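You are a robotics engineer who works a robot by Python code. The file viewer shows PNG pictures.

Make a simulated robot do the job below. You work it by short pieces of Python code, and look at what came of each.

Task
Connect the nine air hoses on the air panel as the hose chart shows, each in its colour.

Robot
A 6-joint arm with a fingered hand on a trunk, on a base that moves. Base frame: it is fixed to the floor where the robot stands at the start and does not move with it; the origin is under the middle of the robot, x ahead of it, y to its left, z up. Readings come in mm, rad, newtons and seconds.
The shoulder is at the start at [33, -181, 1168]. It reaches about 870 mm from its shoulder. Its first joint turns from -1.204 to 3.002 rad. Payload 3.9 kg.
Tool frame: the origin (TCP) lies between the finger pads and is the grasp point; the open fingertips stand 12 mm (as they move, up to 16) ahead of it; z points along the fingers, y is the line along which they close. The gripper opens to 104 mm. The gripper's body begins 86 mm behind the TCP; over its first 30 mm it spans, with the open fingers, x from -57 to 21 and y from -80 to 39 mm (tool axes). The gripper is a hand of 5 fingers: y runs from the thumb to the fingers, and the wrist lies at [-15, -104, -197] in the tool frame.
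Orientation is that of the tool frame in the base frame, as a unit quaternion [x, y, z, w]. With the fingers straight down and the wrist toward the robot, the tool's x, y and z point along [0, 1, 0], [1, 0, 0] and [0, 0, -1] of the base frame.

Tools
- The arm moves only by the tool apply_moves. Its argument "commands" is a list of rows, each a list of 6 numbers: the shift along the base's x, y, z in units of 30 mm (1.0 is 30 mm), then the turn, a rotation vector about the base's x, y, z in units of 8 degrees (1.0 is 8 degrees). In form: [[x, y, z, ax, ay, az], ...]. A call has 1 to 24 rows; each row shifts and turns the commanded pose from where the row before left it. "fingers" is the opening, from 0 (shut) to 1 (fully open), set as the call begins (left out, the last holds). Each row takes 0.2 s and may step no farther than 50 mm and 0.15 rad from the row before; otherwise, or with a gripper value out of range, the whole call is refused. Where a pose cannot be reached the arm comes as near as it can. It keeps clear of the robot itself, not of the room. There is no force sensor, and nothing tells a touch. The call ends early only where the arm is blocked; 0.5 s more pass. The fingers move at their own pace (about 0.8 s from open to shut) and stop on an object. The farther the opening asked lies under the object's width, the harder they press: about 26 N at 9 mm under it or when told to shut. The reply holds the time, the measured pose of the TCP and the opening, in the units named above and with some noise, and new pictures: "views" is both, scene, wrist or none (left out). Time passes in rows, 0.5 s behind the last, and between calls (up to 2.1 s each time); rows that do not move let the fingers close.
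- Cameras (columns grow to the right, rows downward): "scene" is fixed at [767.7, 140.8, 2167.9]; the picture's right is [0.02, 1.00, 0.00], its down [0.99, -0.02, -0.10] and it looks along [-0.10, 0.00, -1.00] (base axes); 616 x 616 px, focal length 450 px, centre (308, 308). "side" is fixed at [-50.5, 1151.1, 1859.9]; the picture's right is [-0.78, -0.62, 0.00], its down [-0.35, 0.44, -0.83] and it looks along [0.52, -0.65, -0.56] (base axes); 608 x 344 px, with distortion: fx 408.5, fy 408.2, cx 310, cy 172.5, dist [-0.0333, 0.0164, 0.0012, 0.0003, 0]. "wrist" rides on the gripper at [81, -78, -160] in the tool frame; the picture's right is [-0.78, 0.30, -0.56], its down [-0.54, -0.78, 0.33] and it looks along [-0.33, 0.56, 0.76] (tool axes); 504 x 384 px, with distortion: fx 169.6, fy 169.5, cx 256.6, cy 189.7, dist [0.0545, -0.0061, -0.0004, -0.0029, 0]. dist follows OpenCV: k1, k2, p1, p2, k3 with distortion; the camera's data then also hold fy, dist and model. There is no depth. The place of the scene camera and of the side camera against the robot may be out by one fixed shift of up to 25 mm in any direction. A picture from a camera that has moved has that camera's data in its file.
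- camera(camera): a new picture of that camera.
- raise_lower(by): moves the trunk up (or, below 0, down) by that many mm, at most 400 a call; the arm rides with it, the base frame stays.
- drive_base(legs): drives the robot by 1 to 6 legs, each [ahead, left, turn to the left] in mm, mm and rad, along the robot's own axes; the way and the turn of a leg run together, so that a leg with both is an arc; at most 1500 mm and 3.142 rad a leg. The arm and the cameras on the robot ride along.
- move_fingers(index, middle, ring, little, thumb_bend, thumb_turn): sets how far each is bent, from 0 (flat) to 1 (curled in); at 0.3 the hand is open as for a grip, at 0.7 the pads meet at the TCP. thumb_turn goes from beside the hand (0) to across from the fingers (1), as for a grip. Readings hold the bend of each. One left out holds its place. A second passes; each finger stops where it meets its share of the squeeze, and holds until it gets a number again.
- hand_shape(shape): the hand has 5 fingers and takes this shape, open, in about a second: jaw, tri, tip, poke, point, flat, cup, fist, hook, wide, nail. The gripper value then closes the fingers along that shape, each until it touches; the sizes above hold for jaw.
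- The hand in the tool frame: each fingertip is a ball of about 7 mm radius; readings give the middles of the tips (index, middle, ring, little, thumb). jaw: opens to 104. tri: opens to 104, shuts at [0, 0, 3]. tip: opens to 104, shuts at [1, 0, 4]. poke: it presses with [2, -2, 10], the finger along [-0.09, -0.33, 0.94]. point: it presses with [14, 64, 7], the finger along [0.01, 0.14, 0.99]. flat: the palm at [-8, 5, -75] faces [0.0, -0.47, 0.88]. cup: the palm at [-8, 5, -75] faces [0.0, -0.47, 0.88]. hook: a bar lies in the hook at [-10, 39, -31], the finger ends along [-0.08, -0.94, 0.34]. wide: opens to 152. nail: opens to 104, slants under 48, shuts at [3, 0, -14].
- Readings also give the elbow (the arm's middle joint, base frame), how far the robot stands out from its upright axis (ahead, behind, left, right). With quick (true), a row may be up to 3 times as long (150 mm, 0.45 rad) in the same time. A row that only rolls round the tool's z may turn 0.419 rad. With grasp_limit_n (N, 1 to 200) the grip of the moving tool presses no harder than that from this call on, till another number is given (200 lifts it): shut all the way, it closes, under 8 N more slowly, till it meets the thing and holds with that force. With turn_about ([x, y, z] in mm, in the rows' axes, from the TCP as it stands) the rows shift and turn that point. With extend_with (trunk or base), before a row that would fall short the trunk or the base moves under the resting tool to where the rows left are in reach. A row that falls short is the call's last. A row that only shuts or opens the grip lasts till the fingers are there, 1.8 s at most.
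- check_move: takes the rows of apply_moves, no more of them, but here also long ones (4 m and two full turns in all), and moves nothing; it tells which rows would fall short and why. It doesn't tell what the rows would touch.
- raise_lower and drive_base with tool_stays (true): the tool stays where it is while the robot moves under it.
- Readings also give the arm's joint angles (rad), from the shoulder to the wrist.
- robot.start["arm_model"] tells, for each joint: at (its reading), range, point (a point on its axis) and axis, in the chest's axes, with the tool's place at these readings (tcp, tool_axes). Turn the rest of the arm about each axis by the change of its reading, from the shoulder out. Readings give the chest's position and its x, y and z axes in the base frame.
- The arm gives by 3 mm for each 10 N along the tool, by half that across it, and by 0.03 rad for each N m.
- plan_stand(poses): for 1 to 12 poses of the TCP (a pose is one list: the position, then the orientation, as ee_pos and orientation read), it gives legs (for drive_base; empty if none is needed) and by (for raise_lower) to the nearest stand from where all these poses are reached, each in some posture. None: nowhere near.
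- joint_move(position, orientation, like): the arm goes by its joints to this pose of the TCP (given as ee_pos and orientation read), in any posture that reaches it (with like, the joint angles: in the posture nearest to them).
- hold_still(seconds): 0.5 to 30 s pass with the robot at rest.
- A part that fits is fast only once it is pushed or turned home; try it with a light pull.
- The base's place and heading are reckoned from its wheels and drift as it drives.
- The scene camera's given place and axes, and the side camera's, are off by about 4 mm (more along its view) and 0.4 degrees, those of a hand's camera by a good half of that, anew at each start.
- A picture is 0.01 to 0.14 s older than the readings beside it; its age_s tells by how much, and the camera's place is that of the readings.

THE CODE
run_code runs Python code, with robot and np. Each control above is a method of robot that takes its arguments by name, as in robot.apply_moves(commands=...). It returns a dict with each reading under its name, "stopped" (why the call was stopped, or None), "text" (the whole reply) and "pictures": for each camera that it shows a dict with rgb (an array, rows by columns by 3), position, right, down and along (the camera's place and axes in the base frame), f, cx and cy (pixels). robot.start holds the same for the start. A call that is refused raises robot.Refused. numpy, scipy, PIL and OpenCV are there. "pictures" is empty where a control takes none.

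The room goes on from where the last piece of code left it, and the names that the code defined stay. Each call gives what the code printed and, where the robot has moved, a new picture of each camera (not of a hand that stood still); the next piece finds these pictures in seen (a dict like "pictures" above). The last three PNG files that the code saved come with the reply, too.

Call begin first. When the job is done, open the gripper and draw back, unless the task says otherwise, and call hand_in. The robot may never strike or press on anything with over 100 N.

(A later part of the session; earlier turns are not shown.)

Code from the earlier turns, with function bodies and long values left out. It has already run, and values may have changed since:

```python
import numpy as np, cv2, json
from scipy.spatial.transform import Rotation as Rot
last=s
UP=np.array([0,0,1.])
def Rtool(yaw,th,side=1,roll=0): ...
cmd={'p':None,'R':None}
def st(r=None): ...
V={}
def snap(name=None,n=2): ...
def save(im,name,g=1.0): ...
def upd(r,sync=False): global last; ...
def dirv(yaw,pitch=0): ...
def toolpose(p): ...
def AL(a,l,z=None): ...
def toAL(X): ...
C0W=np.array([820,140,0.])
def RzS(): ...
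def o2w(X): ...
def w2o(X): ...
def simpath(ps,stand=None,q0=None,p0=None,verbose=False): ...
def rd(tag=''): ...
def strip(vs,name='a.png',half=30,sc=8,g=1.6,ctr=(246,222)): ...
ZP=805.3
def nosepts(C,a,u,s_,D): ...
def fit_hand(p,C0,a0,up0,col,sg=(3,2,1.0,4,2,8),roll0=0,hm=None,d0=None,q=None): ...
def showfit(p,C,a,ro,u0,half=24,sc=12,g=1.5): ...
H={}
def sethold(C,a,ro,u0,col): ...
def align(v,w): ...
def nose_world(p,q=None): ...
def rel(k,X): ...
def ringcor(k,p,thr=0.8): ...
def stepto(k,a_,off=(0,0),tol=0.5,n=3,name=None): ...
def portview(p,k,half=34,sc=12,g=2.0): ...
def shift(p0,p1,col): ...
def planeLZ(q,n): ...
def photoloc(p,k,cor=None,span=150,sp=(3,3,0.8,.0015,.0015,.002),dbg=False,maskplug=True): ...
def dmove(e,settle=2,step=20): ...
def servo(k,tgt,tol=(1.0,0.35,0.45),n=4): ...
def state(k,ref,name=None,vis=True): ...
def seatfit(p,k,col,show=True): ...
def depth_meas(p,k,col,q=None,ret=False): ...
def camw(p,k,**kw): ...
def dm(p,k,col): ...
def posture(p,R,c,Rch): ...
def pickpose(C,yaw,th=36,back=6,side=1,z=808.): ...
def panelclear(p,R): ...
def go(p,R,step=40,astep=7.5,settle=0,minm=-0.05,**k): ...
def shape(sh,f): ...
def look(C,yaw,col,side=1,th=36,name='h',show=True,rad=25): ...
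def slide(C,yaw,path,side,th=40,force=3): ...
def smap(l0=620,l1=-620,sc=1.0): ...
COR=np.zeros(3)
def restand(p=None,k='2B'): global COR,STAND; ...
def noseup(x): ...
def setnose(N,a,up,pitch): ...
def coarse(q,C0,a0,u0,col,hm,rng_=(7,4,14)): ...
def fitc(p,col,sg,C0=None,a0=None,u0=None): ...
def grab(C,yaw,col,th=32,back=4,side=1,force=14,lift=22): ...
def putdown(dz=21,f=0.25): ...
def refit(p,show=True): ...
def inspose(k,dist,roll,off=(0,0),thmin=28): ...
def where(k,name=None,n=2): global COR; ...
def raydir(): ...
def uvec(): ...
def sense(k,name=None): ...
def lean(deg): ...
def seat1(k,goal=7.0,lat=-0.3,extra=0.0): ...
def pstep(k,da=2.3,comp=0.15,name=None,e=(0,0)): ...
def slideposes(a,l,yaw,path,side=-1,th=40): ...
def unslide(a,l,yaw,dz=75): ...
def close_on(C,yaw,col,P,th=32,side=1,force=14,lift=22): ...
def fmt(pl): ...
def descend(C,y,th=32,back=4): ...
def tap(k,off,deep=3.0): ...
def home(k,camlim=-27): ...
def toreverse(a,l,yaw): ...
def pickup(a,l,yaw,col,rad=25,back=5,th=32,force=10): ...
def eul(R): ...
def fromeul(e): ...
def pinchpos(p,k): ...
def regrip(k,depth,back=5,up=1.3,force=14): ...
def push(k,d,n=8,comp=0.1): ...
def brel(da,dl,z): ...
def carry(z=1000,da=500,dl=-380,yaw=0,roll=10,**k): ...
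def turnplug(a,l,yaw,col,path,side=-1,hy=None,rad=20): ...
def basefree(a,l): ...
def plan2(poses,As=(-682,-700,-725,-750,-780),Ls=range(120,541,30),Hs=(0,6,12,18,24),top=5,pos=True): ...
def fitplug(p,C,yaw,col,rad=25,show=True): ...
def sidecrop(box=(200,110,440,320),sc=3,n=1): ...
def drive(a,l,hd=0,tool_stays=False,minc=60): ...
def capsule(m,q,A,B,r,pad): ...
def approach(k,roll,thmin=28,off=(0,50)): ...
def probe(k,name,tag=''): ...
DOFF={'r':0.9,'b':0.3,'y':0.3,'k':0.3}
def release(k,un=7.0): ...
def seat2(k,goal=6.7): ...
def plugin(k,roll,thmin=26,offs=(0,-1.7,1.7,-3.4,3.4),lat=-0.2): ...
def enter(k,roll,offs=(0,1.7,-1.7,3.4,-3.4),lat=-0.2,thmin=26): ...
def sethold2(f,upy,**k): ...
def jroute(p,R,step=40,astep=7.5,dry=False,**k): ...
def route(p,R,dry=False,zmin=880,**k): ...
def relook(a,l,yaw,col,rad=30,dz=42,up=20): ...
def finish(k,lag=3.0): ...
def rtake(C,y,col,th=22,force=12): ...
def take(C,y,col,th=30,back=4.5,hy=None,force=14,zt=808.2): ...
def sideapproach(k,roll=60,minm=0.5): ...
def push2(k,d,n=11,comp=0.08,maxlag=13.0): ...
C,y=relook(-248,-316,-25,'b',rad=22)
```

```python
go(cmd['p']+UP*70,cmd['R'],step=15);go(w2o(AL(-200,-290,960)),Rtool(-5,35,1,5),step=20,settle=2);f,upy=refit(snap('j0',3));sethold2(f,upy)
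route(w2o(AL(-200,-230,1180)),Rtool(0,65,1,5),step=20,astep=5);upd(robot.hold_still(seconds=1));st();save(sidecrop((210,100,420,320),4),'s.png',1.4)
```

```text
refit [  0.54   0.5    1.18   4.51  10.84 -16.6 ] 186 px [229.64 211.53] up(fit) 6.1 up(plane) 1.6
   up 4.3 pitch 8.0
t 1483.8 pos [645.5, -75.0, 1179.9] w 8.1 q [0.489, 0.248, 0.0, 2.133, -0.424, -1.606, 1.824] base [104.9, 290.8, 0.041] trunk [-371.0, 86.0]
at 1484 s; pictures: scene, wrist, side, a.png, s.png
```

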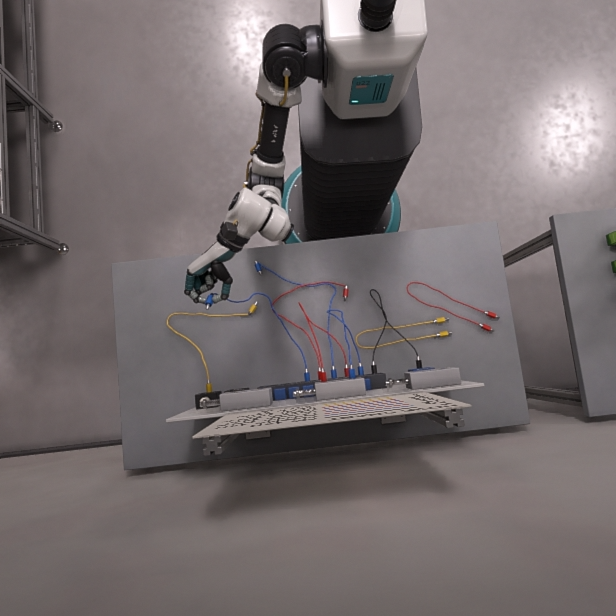

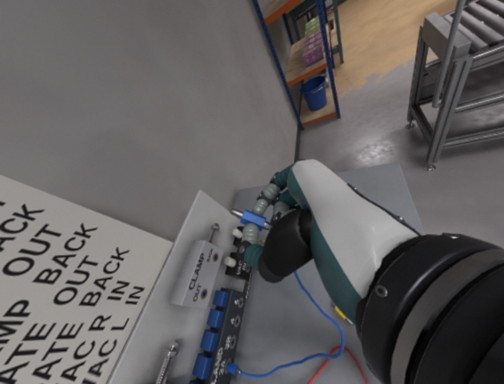

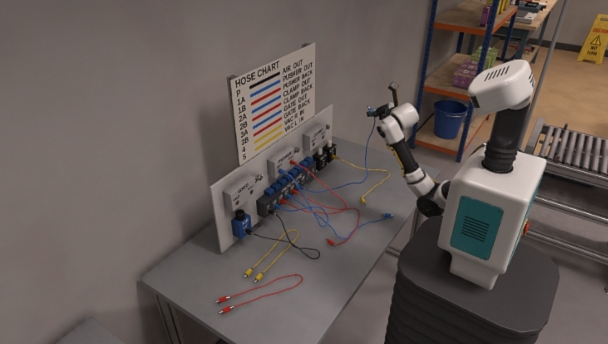

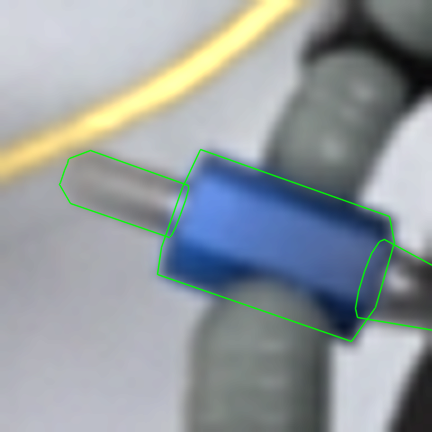

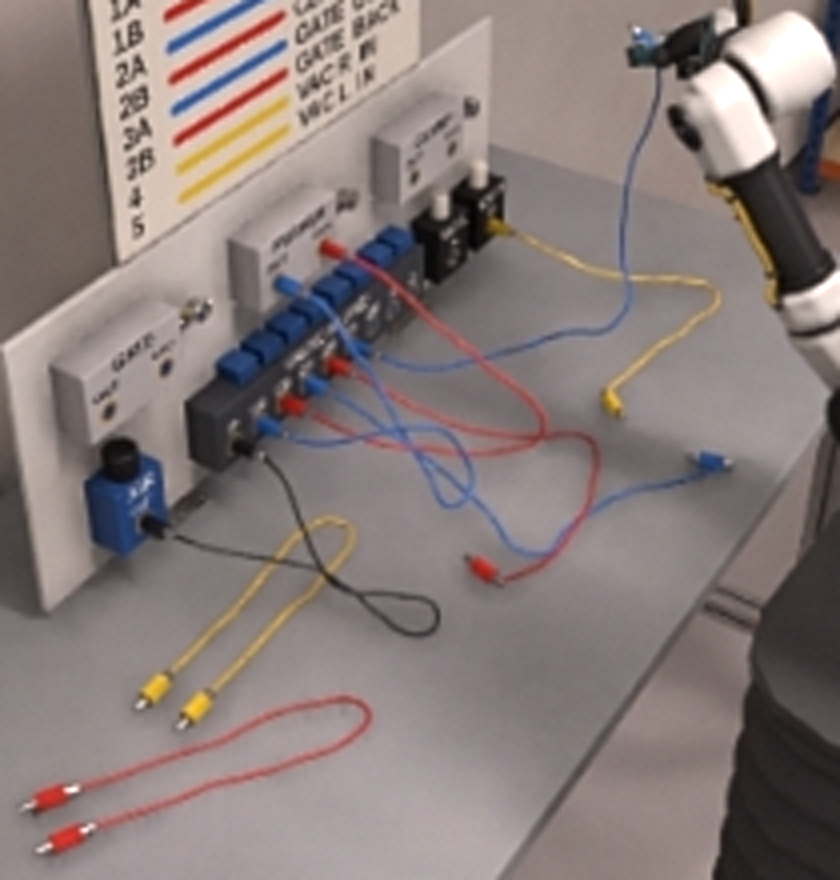

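```python
go(w2o(AL(-180,-215,1250)),Rtool(0,75,1,5),step=15,astep=4);drive(-730,390,0);ims=[sidecrop((200,100,400,300),2.7)];print(toAL(o2w(cmd['p'])).round())
go(cmd['p']-UP*45,Rtool(2,68,1,5),step=15,astep=4);drive(-748,590,3);ims.append(sidecrop((200,100,400,300),2.7));print(toAL(o2w(cmd['p'])).round());rd();st();save(np.hstack(ims),'s.png',1.4)
```

```text
base a,l,hd [-732.3  390.7   -0.4]
[-186.   22. 1250.]
base a,l,hd [-744.9  592.     2.6]
[-187.  253. 1205.]
 t 1491.9 w 9.3 pos [622.2, 408.3, 1205.0] [3.8, 10.3, -14.5] [2.6, -15.2, -14.3]
t 1491.9 pos [622.2, 408.3, 1205.0] w 9.3 q [0.586, 0.126, 0.0, 2.058, -0.552, -1.553, 1.784] base [30.1, 698.8, 0.138] trunk [-371.0, 86.0]
at 1492 s; pictures: scene, wrist, side, s.png
```

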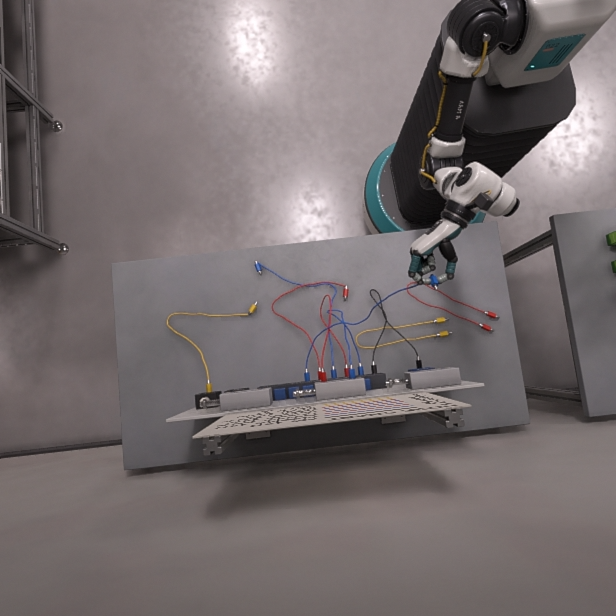

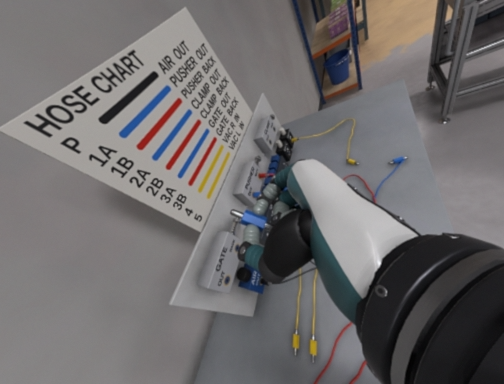

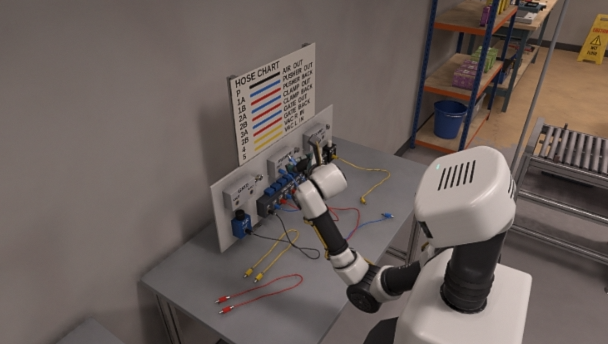

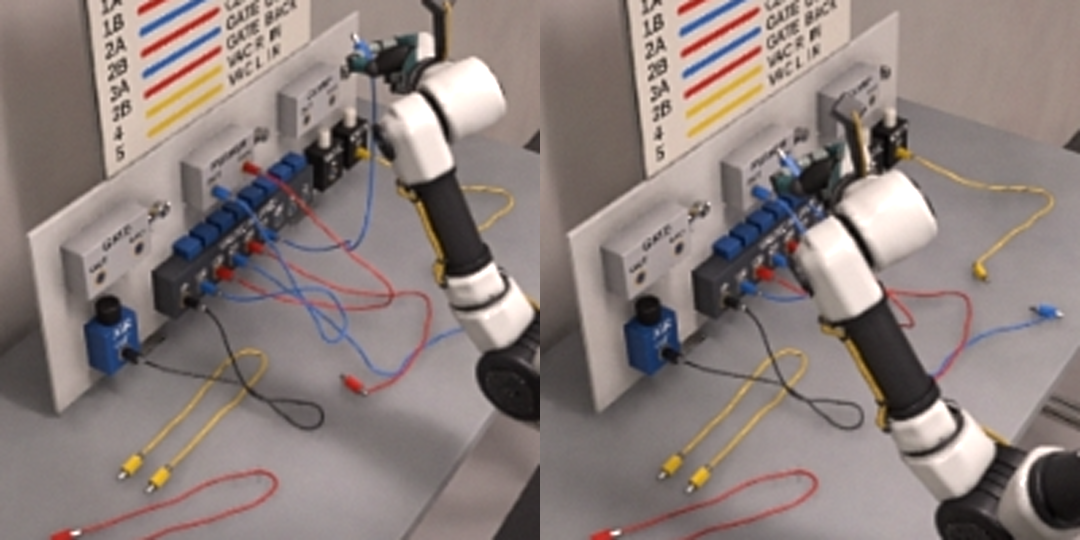

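```python
k='GO';route(*inspose(k,100,10,off=(-40,70)),step=20,astep=5,settle=2);restand();print(simpath([inspose(k,50,10),inspose(k,-7,10)])[0])
go(*inspose(k,50,10),step=15,settle=2);f,upy=refit(snap('j0',3));sethold2(f,upy);rd();smap(450,-200,1.2)
```

```text
stand [0.8803 6.8242 0.0156] px 3238 rms 0.61 dz 1.2
[0.95, 0.94]
  refit [  1.25  -0.21   3.06  14.02   5.01 -18.17] 334 px [227.93 214.67] up(fit) 5.3 up(plane) -7.7
   up -0.7 pitch -9.2
 t 1497.6 w 8.0 pos [727.7, 469.1, 1001.9] [3.8, 10.0, -12.8] [3.1, -13.7, -13.8]
at 1498 s; pictures: scene, wrist, side, a.png, m.png
```

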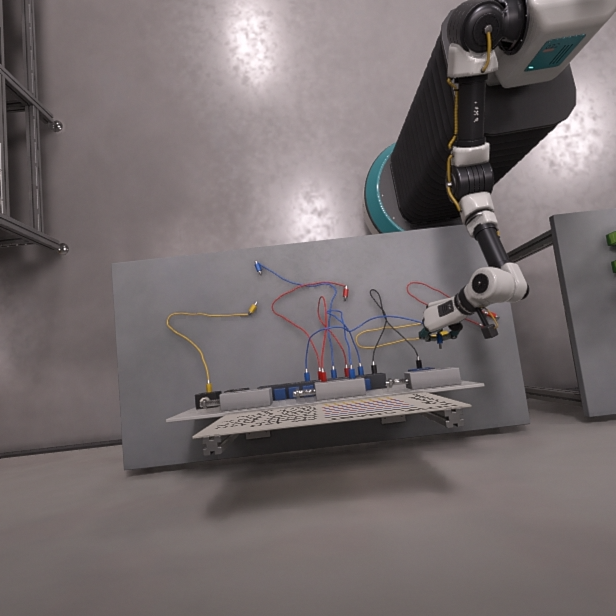

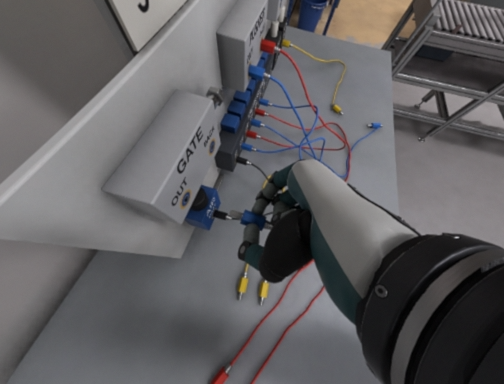

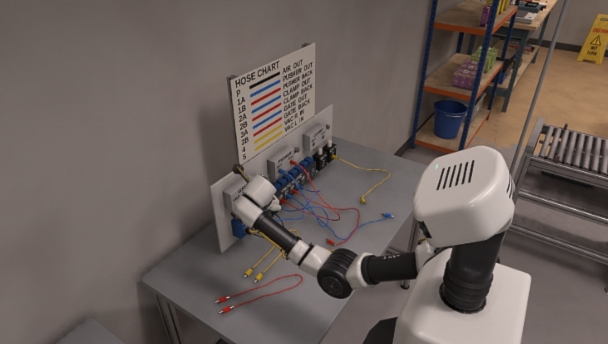

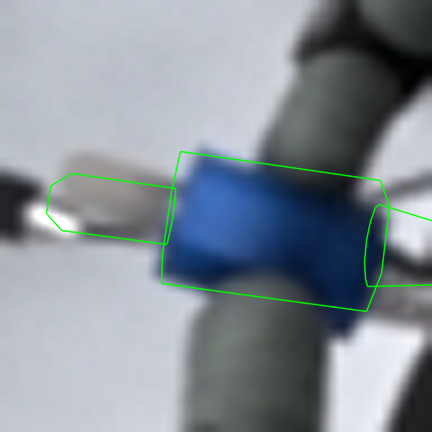

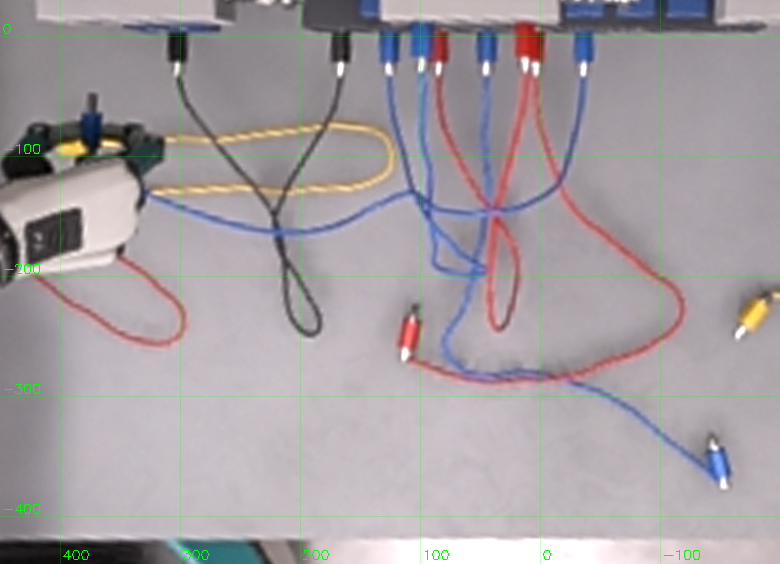

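```python
FITAT=[22,(0,0)]
def goodfit(f): return abs(f[3][3])<11 and f[4]<300 and -8<f[3][2]<7
def enter(k,roll,offs=(0,1.7,-1.7,3.4,-3.4),lat=-0.2,thmin=26):
    H['k']=k;H['roll']=roll
    for i,o in enumerate(offs):
        go(*inspose(k,FITAT[0],roll,off=FITAT[1],thmin=thmin),step=15,settle=2);f,upy=refit(snap('j0',3),show=False)
        if goodfit(f): sethold2(f,upy)
        else: print('   fit rejected')
        go(*inspose(k,20,roll,thmin=thmin),step=15,settle=2)
        where(k);r,p=where(k);rv=raydir();off=np.array([-rv[1],rv[0]])*-lat+rv*o;dmove(np.array([-6,*off])-r)
        r0,p0=servo(k,(-3.0,*(off+np.array([0,0.3]))),tol=(1.2,0.45,0.45),n=4);d=3.0-r0[0]
        dmove((d,0,0),step=3,settle=1);r1,p1=where(k);sh,sc=shift(p0,p1,H['col']);d1=dm(p1,k,H['col']);dep=r1[0]-1.05*(sh@[0.94,0.34])
        print('tap',o,'from',r0.round(1),'to',r1.round(1),'shift',sh,'dep',round(dep,1),'dm',d1,'w',last['width']);V['tp']=p1
        if last['width']<4: raise RuntimeError('grip lost')
        if 1.0<d1<4.8 and dep>0.9: H.update(ref=p0,ca=3.0,hit=r1[1:].copy(),o=o);return True
        dmove((-d-6,0,0),step=5,settle=0)
    return False
dmove((-12,50,0),settle=2);f,upy=refit(snap('j0',3));print(goodfit(f))
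if goodfit(f): sethold2(f,upy)
st()
```

```text
refit [  0.3    0.2    0.7   -0.52   3.36 -18.58] 119 px [230.47 211.08] up(fit) 2.2 up(plane) 3.3
True
   up 3.3 pitch 5.8
t 1498.7 pos [712.4, 519.9, 1001.0] w 8.5 q [0.82, -0.106, 0.0, 1.19, -0.63, -1.621, 1.782] base [30.1, 698.7, 0.138] trunk [-371.0, 86.0]
at 1499 s; pictures: scene, wrist, side, a.png
```

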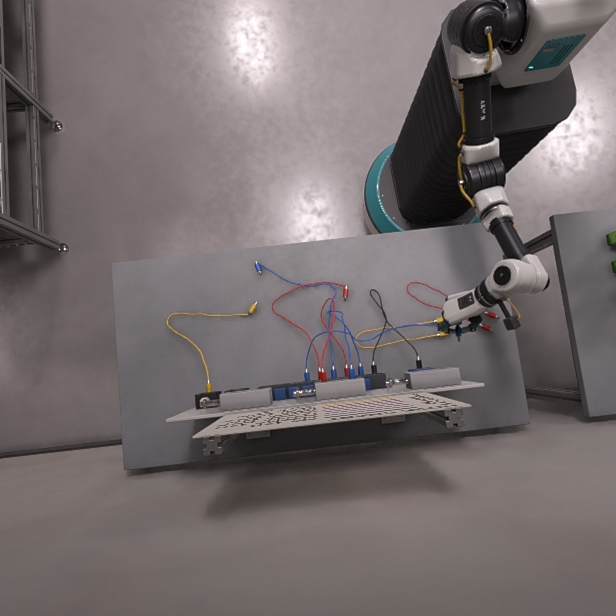

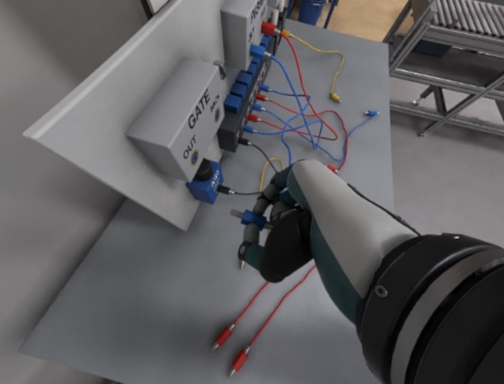

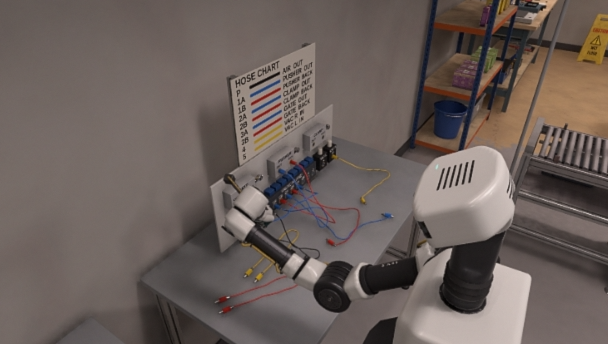

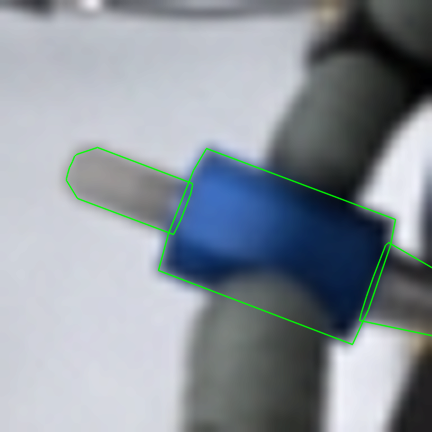

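```python
FITAT[:]=[62,(48,0)];print(plugin(k,10,thmin=27,offs=(0,-1.7,1.7,-3.4,3.4)));FITAT[:]=[22,(0,0)]
```

```text
refit [  0.32   0.16   0.59  -0.6    3.22 -19.21] 135 px [230.48 211.09] up(fit) 2.0 up(plane) 3.3
   up 3.2 pitch 5.7
tap 0 from [-2.4 -0.3 -0. ] to [ 2.1  0.8 -0.5] shift [0.2 0. ] dep 1.9 dm 2.39 w 9.0
   cmd 3.0 dm 2.46 dep 1.9 nose [ 2.1  0.8 -0.5] pinch [-28.2  -0.6   1.1] shift [0.2 0. ] w 9.0 cam -23
  lev cmd 4.3 dm 3.55 dep 2.9 nose [ 3.6 -0.2  0.8] pinch [-26.8  -1.3   2.3] shift [0.6 0.4] w 8.4 cam -23
  push cmd 6.7 dm 4.64 dep 4.3 nose [ 5.4 -0.6  1.2] pinch [-25.2  -1.8   2.7] shift [1.  0.2] w 8.3 cam -20
  push cmd 9.1 dm 7.03 dep 6.6 nose [ 7.7 -0.3  0.7] pinch [-22.7  -1.5   2.3] shift [1.  0.4] w 8.3 cam -18
open [-21.7  -0.9   3.9] dm 7.44
regrip [-39.1   0.4   0.1] [-39.2   0.2   0.3] w 3.4 dm 7.45
  cmd 10.2 dm 8.37 pinch [-38.2  -0.4   0.5] w 3.7 3.7 1.9
  cmd 12.8 dm 8.95 pinch [-37.4  -0.1   0.9] w 3.7 3.7 1.9
  cmd 15.2 dm 9.94 pinch [-35.8  -0.5   0.3] w 4.2 3.7 2.3
  cmd 17.8 dm 13.8 pinch [-32.   -0.1   0.2] w 4.3 3.7 2.3
  cmd 19.6 dm 13.82 pinch [-31.8  -0.5   0.1] w 4.3 3.7 2.3
  cmd 21.4 dm 13.94 pinch [-31.   -0.9  -0.8] w 4.6 4.0 0.6
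  cmd 23.2 dm 13.79 pinch [-30.6  -0.6  -0.7] w 4.9 4.0 0.6
released dm 13.51 13.49
True
at 1524 s; pictures: scene, wrist, side, a.png
```

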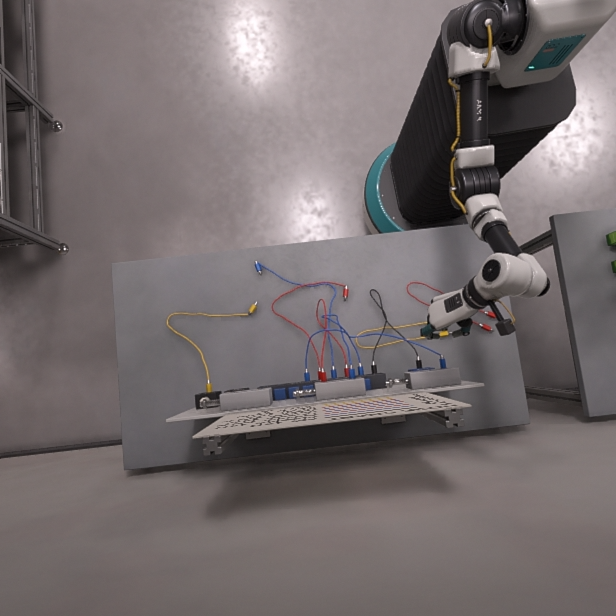

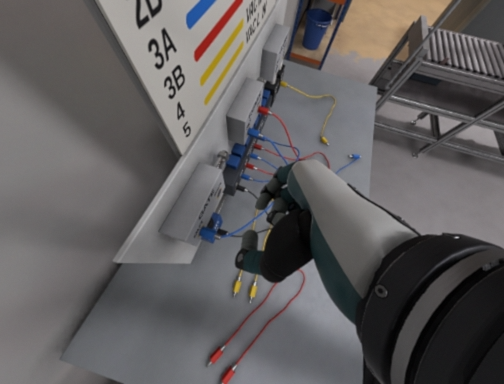

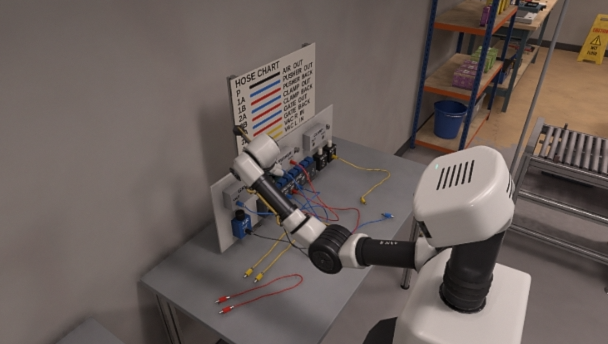

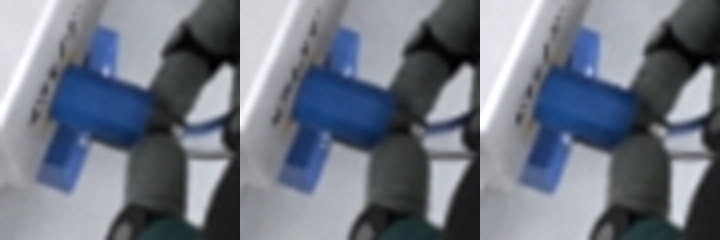

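```python
_bf=basefree
def basefree(a,l):
    w=AL(a,l,0);db=np.hypot(max(375-w[0],0),max(880-w[1],0))
    return _bf(a,l) and db>=345
for x in plan2([pickpose(AL(-130,545),y,30,5) for y in (55,72)],As=(-720,-750,-780,-810),Ls=range(480,901,40),Hs=(0,10,20,30,40),top=5): print('pick',x)
for x in plan2([(o2w(a_),b_) for a_,b_ in [inspose('GB',80,10,off=(20,60)),inspose('GB',40,10),inspose('GB',-7,10)]],As=(-710,-740,-780),Ls=range(440,761,40),Hs=(0,8,16,24),top=4): print('GB',x)
smap(640,100,1.4)
```

```text
pick (1.09, 1.37, -810, 680, 10, array([ 0.48,  0.  ,  1.05, -0.3 , -0.75,  1.19]))
pick (1.08, 1.33, -750, 720, 10, array([ 0.26,  0.07,  1.38, -0.19, -0.85,  1.14]))
pick (1.07, 1.48, -780, 640, 20, array([ 0.27,  0.09,  1.34, -0.33, -0.88,  1.36]))
pick (1.07, 1.63, -780, 720, 10, array([ 0.36,  0.08,  1.24, -0.19, -0.81,  1.14]))
pick (1.07, 1.24, -780, 760, 0, array([ 0.5 , -0.02,  1.07, -0.15, -0.74,  0.95]))
GB (0.97, 1.13, -740, 720, 16, array([ 0.48,  0.9 ,  1.55,  0.3 , -1.7 ,  1.87]))
GB (0.95, 0.99, -740, 560, 0, array([ 0.85, -0.01,  1.36, -0.51, -1.73,  1.59]))
GB (0.89, 0.95, -740, 520, 0, array([ 0.85, -0.11,  1.36, -0.6 , -1.74,  1.61]))
GB (0.87, 0.96, -740, 680, 8, array([ 0.74,  0.49,  1.44, -0.09, -1.74,  1.65]))
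at 1524 s; pictures: m.png
```

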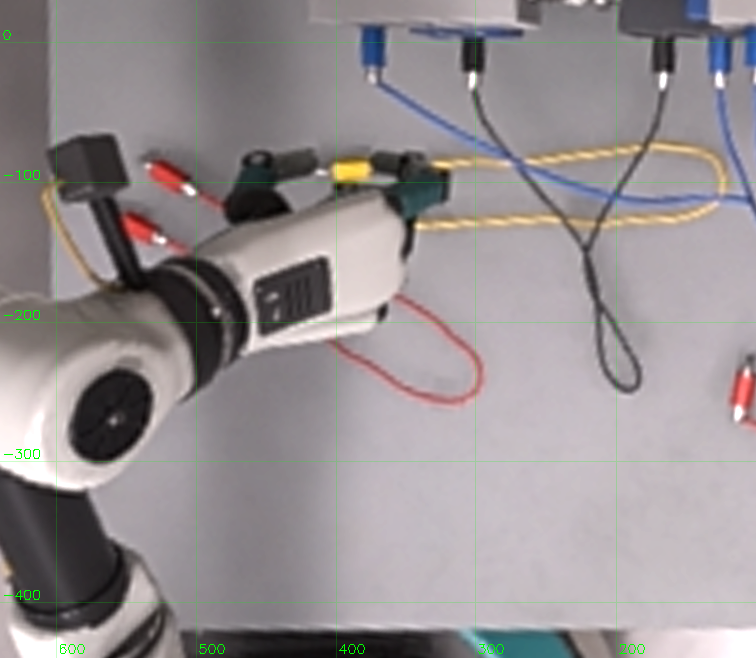

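```python
pl=plan2([pickpose(AL(-130,545),y,30,5) for y in (55,72)]+[(o2w(a_),b_) for a_,b_ in [inspose('GB',80,10,off=(20,60)),inspose('GB',-7,10)]],As=(-750,-780,-810),Ls=range(600,741,20),Hs=(8,14,20,26),top=4)
for x in pl: print(x)
route(w2o(AL(-190,270,1080)),Rtool(15,42,1,10));drive(*pl[0][2:5]);restand()
C,y=relook(-130,545,62,'r',rad=18);C2,y2=fitplug(V['h'],w2o(AL(-95,520,ZP)),62,'r',rad=18,show=False);d=C2-C;print('neighbour along',d@dirv(y),'finger side',d@dirv(y-90))
```

```text
(0.88, 1.01, -750, 700, 14, array([ 0.22,  0.1 ,  1.43, -0.22, -0.87,  1.22]))
(0.77, 0.91, -750, 680, 20, array([ 0.14,  0.17,  1.5 , -0.24, -0.9 ,  1.35]))
(0.77, 0.91, -750, 720, 14, array([ 0.2 ,  0.15,  1.44, -0.17, -0.87,  1.22]))
(0.77, 0.91, -780, 660, 20, array([ 0.25,  0.14,  1.36, -0.28, -0.88,  1.35]))
base a,l,hd [-746.6  705.4   14. ]
stand [2.7313 8.4828 0.0271] px 1685 rms 1.37 dz 3.0
plug [-137.4  532.   805.3] yaw 66.5 66.6 e 0.93 64
plug [-100.6  510.5  805.3] yaw 63.0 63.5 e 1.18 55
neighbour along -2.2904783100842003 finger side 42.57936550397241
at 1533 s; pictures: scene, wrist, side, h.png
```

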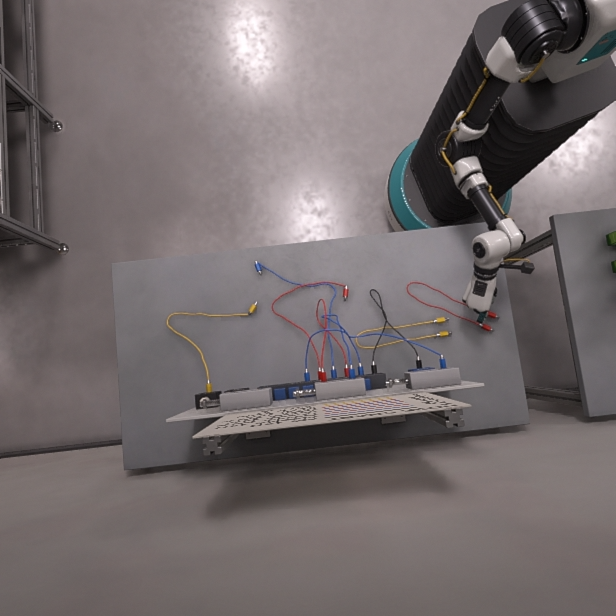

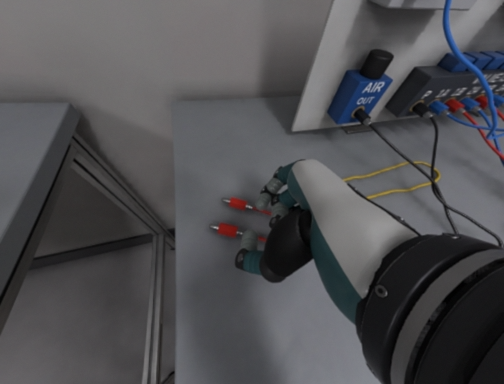

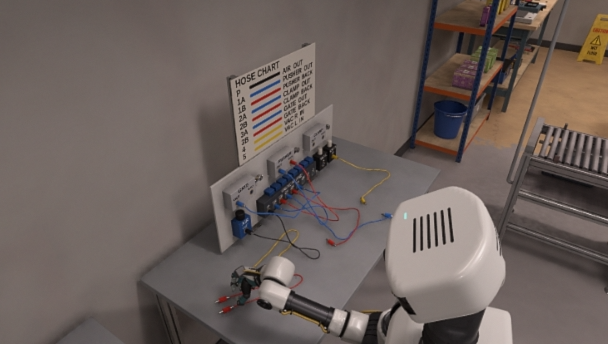

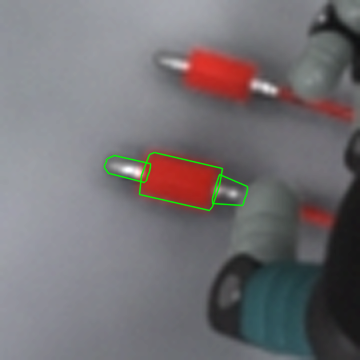

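```python
restand(V['h']);restand(V['h']);shape('tip',0.26);T=toAL(o2w(C+dirv(y+90)*24))
slide(C,y,[(T[0],T[1],y+6)],1,th=34);C,y=relook(T[0],T[1],y+6,'r',rad=18);take(C,y,'r')
```

```text
stand [1.4205 7.2643 0.0166] px 2569 rms 2.97 dz 0.5
stand [ 3.3228 -0.6575 -0.0006] px 2412 rms 2.91 dz -4.0
slide widths 8.9 9.4
plug [-142.2  538.8  805.3] yaw 72.3 72.6 e 1.02 67
at 9 mm: moved [ 1.9 -0.2  0. ] yaw 1.1
touch z 808.4 back 3.5 lateral 1.4 yaw 1.2
widths 11.5 11.1 8.5
  open [ 0.09 -0.88 -1.95 -0.23 -0.51 -2.51] 96 held [ 0.18 -0.43 -0.96 -1.48 -0.73 -9.99] 90 nose up -2.2 -1.3
  hold: nose [26.44 -2.16  1.95] up 0.9 pitch -0.2 yaw -1.2 lever 29.2
at 1560 s; pictures: scene, wrist, side, h.png, a.png
```

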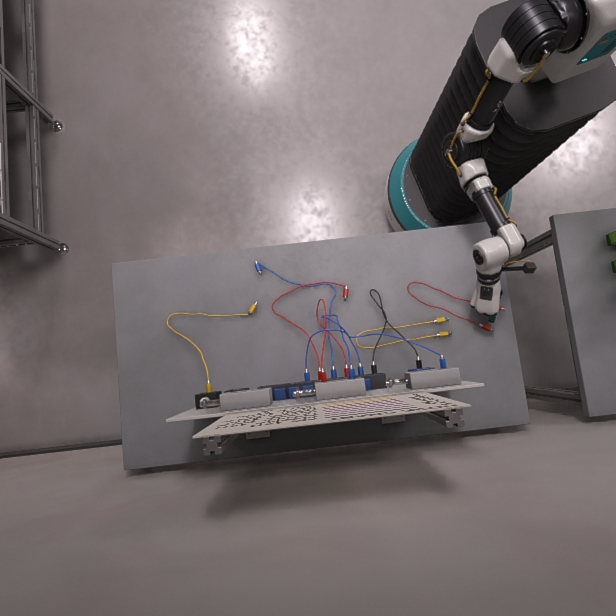

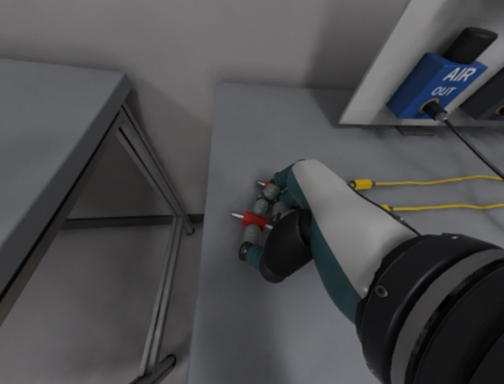

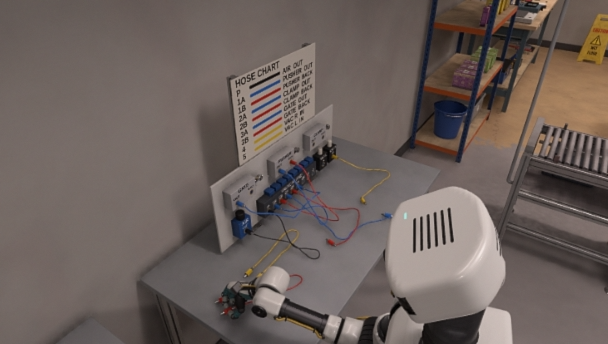

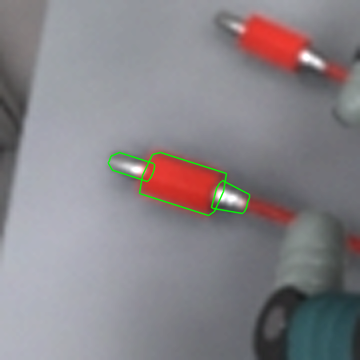

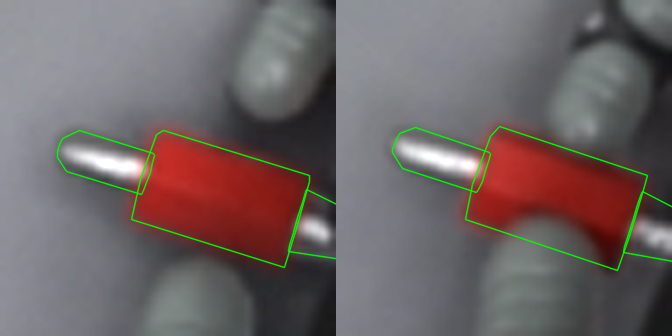

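```python
STAND=np.array([0.88,6.82,0.0156]);_rs=restand
def restand(p=None,k='2B'):
    global STAND,COR
    p=p or snap();S0=STAND.copy();COR=np.zeros(3)
    for it in range(2):
        r=photoloc(p,k,span=500,sp=(8,8,1,.002,.002,.012),maskplug=False)
        if r is None or r[4]<1200: print('restand: too little seen');STAND=S0;return False
        x=r[1];t=o2w(toolpose(p)[0]);Rr=Rot.from_rotvec([0,0,x[5]]).as_matrix();new0=t+Rr@(o2w(C0W)-t)+x[:3]
        STAND=np.array([new0[0]-C0W[0],new0[1]-C0W[1],STAND[2]+x[5]])
        if np.abs(x[:2]).max()<1.5: break
    ok=r[3]<1.55 and abs(STAND[2]-S0[2])<0.012
    print('stand',np.array2string(STAND,precision=4),'px',r[4],'rms',round(r[3],2),'' if ok else 'REJECTED')
    if not ok: STAND=S0
    return ok
go(cmd['p']+UP*60,cmd['R'],step=20);route(w2o(AL(-170,380,1030)),Rtool(30,36,1,5),step=25,astep=6);k='GB'
route(*inspose(k,110,10,off=(30,70)),step=25,astep=6,settle=2);restand(k='GB');f,upy=refit(snap('j0',3));print(goodfit(f));st();save(sidecrop((190,130,380,320),4),'s.png',1.4)
```

```text
stand [-0.4279  6.3707  0.0166] px 3367 rms 0.66 
  refit [ 2.03 -1.18 -3.95 -2.59 17.95 -1.5 ] 316 px [230.96 209.66] up(fit) 4.0 up(plane) 6.6
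False
t 1567.4 pos [674.5, 423.7, 1069.9] w 7.8 q [0.529, 0.782, 0.0, 1.646, 0.175, -1.798, 1.85] base [18.0, 811.4, 0.336] trunk [-371.0, 86.0]
at 1568 s; pictures: scene, wrist, side, a.png, s.png
```

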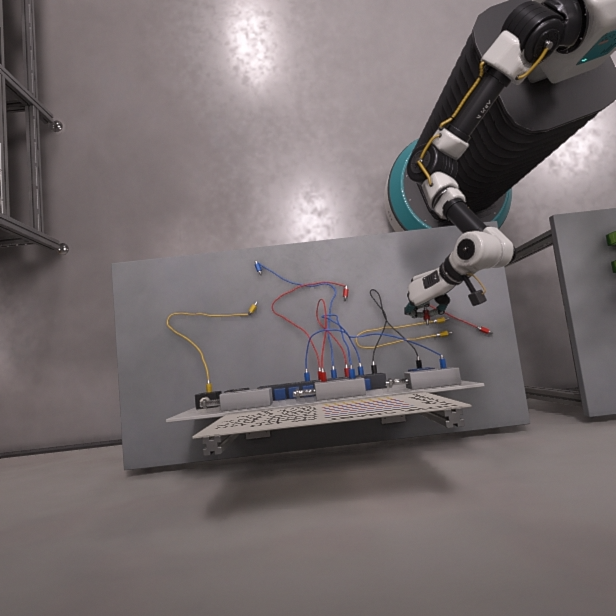

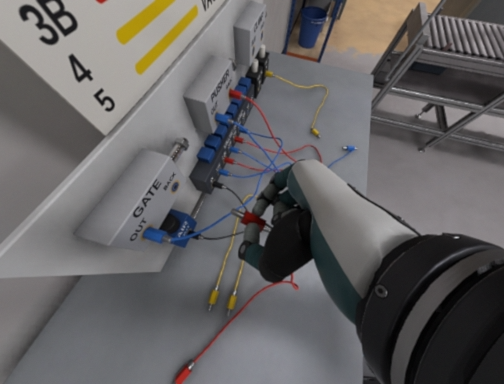

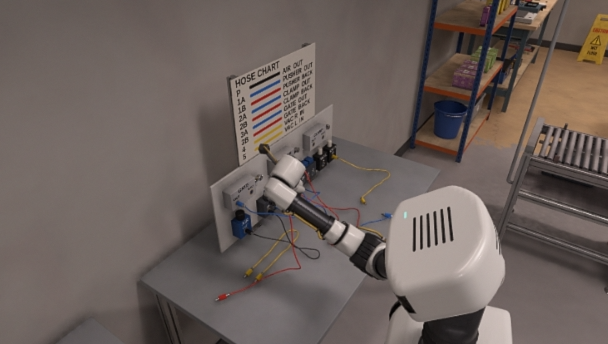

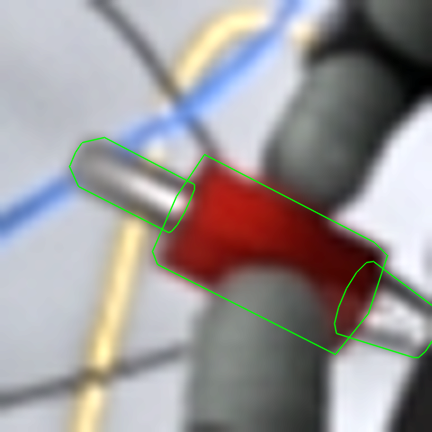

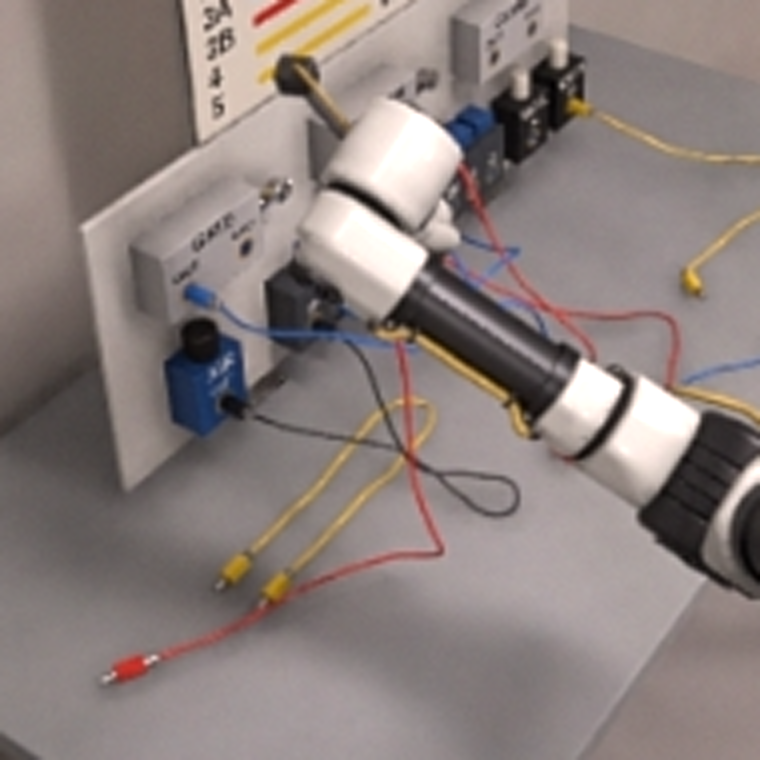

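```python
sethold2(f,upy);go(*inspose(k,50,10,off=(0,25),thmin=25),step=15);print(plugin(k,10,thmin=25,offs=(0,1.7,-1.7,3.4,-3.4)))
```

```text
up 5.8 pitch 16.4
  refit [ 1.89 -1.01 -3.9  -1.54 17.95 -0.38] 139 px [230.87 210.18] up(fit) 4.1 up(plane) 5.3
   up 5.2 pitch 15.0
tap 0 from [-3.7  0.   0.1] to [ 3.2 -0.6 -1.1] shift [1.  0.6] dep 2.0 dm 3.06 w 6.9
   cmd 3.0 dm 3.06 dep 2.0 nose [ 3.2 -0.6 -1.1] pinch [-26.8  -2.3  -0.6] shift [1.  0.6] w 6.9 cam -17
  lev cmd 4.3 dm 3.66 dep 2.9 nose [ 4.5 -0.7  0.4] pinch [-25.5  -2.5   0.9] shift [1.2 1. ] w 6.8 cam -16
  lev cmd 5.6 dm 3.73 dep 3.1 nose [ 4.8 -0.6  1.8] pinch [-25.2  -2.4   2.3] shift [1.4 1. ] w 6.8 cam -15
  lev cmd 6.9 dm 4.21 dep 4.0 nose [ 6.  -1.1  3. ] pinch [-24.4  -2.7   3.4] shift [1.6 1.2] w 6.8 cam -13
  push cmd 9.3 dm 6.32 dep 5.8 nose [ 8.  -0.3  3.4] pinch [-21.9  -2.9   3.9] shift [1.8 1.2] w 6.8 cam -11
  push cmd 11.7 dm 8.57 dep 8.1 nose [10.5 -1.7  3.7] pinch [-20.1  -3.5   4.2] shift [2.  1.2] w 6.9 cam -9
open [-18.9  -3.2   5.2] dm 7.06
regrip [-39.5   0.   -0.2] [-40.3  -0.7  -0.6] w 4.3 dm 6.81
  cmd 9.6 dm 7.3 pinch [-39.7  -1.    0.1] w 4.2 4.4 1.7
  cmd 12.1 dm 7.44 pinch [-39.1  -0.9  -0.7] w 4.3 4.4 1.7
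  cmd 14.6 dm 8.74 pinch [-37.8  -1.4   0.7] w 4.3 4.4 1.7
  cmd 17.1 dm 10.04 pinch [-36.3  -1.4   0.5] w 4.1 4.4 1.7
  cmd 19.6 dm 13.94 pinch [-32.6  -0.9   1.6] w 4.2 4.4 2.6
  cmd 21.4 dm 14.01 pinch [-32.3  -1.1   1.5] w 4.6 4.4 2.6
  cmd 23.2 dm 14.09 pinch [-32.   -1.4   0.9] w 4.6 4.4 2.6
released dm 13.88 13.62
True
at 1595 s; pictures: scene, wrist, side, a.png
```

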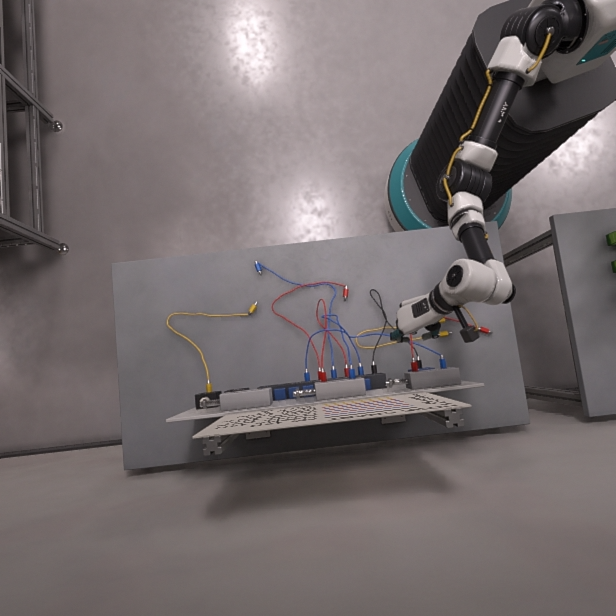

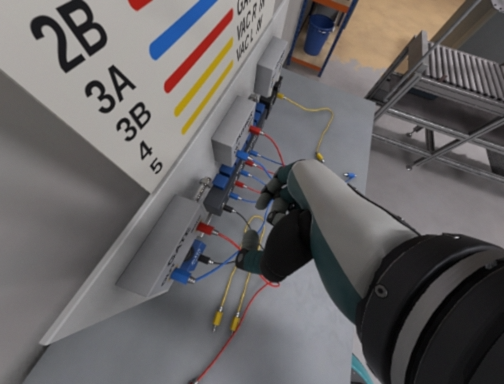

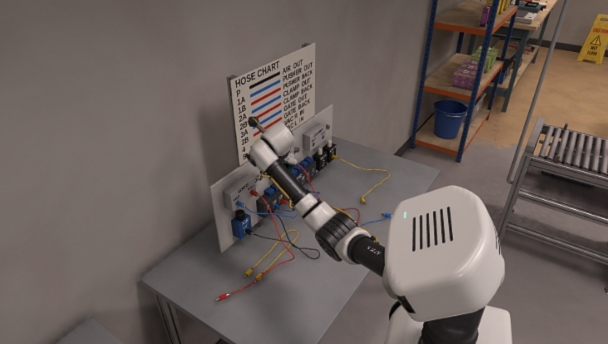

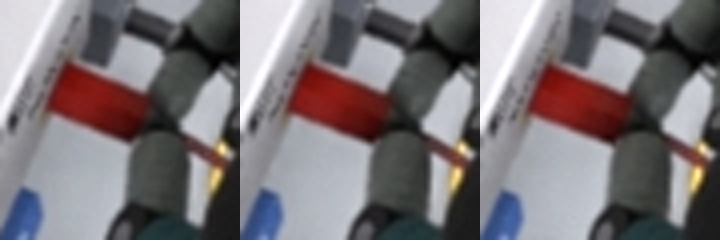

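```python
route(w2o(AL(-170,440,1060)),Rtool(45,40,1,0));route(w2o(AL(-130,480,930)),Rtool(60,32,1,0))
C,y=relook(-88,513,65,'r',rad=28);take(C,y,'r');smap(640,100,1.2)
```

```text
plug [-92.3 503.7 805.3] yaw 68.9 69.1 e 0.94 57
at 9 mm: moved [0.1 0.2 0. ] yaw 1.1
touch z 809.7 back 6.2 lateral -1.2 yaw 0.6
widths 10.6 9.9 8.9
  open [ 0.14 -0.55 -1.19  0.18  0.29 -2.99] 94 held [-0.39  3.45  0.5  -3.17 -5.28 -1.  ] 85 nose up -1.1 -1.9
  hold: nose [26.58 -1.92  5.88] up -0.8 pitch -5.6 yaw -3.3 lever 31.6
at 1614 s; pictures: scene, wrist, side, h.png, a.png, m.png
```

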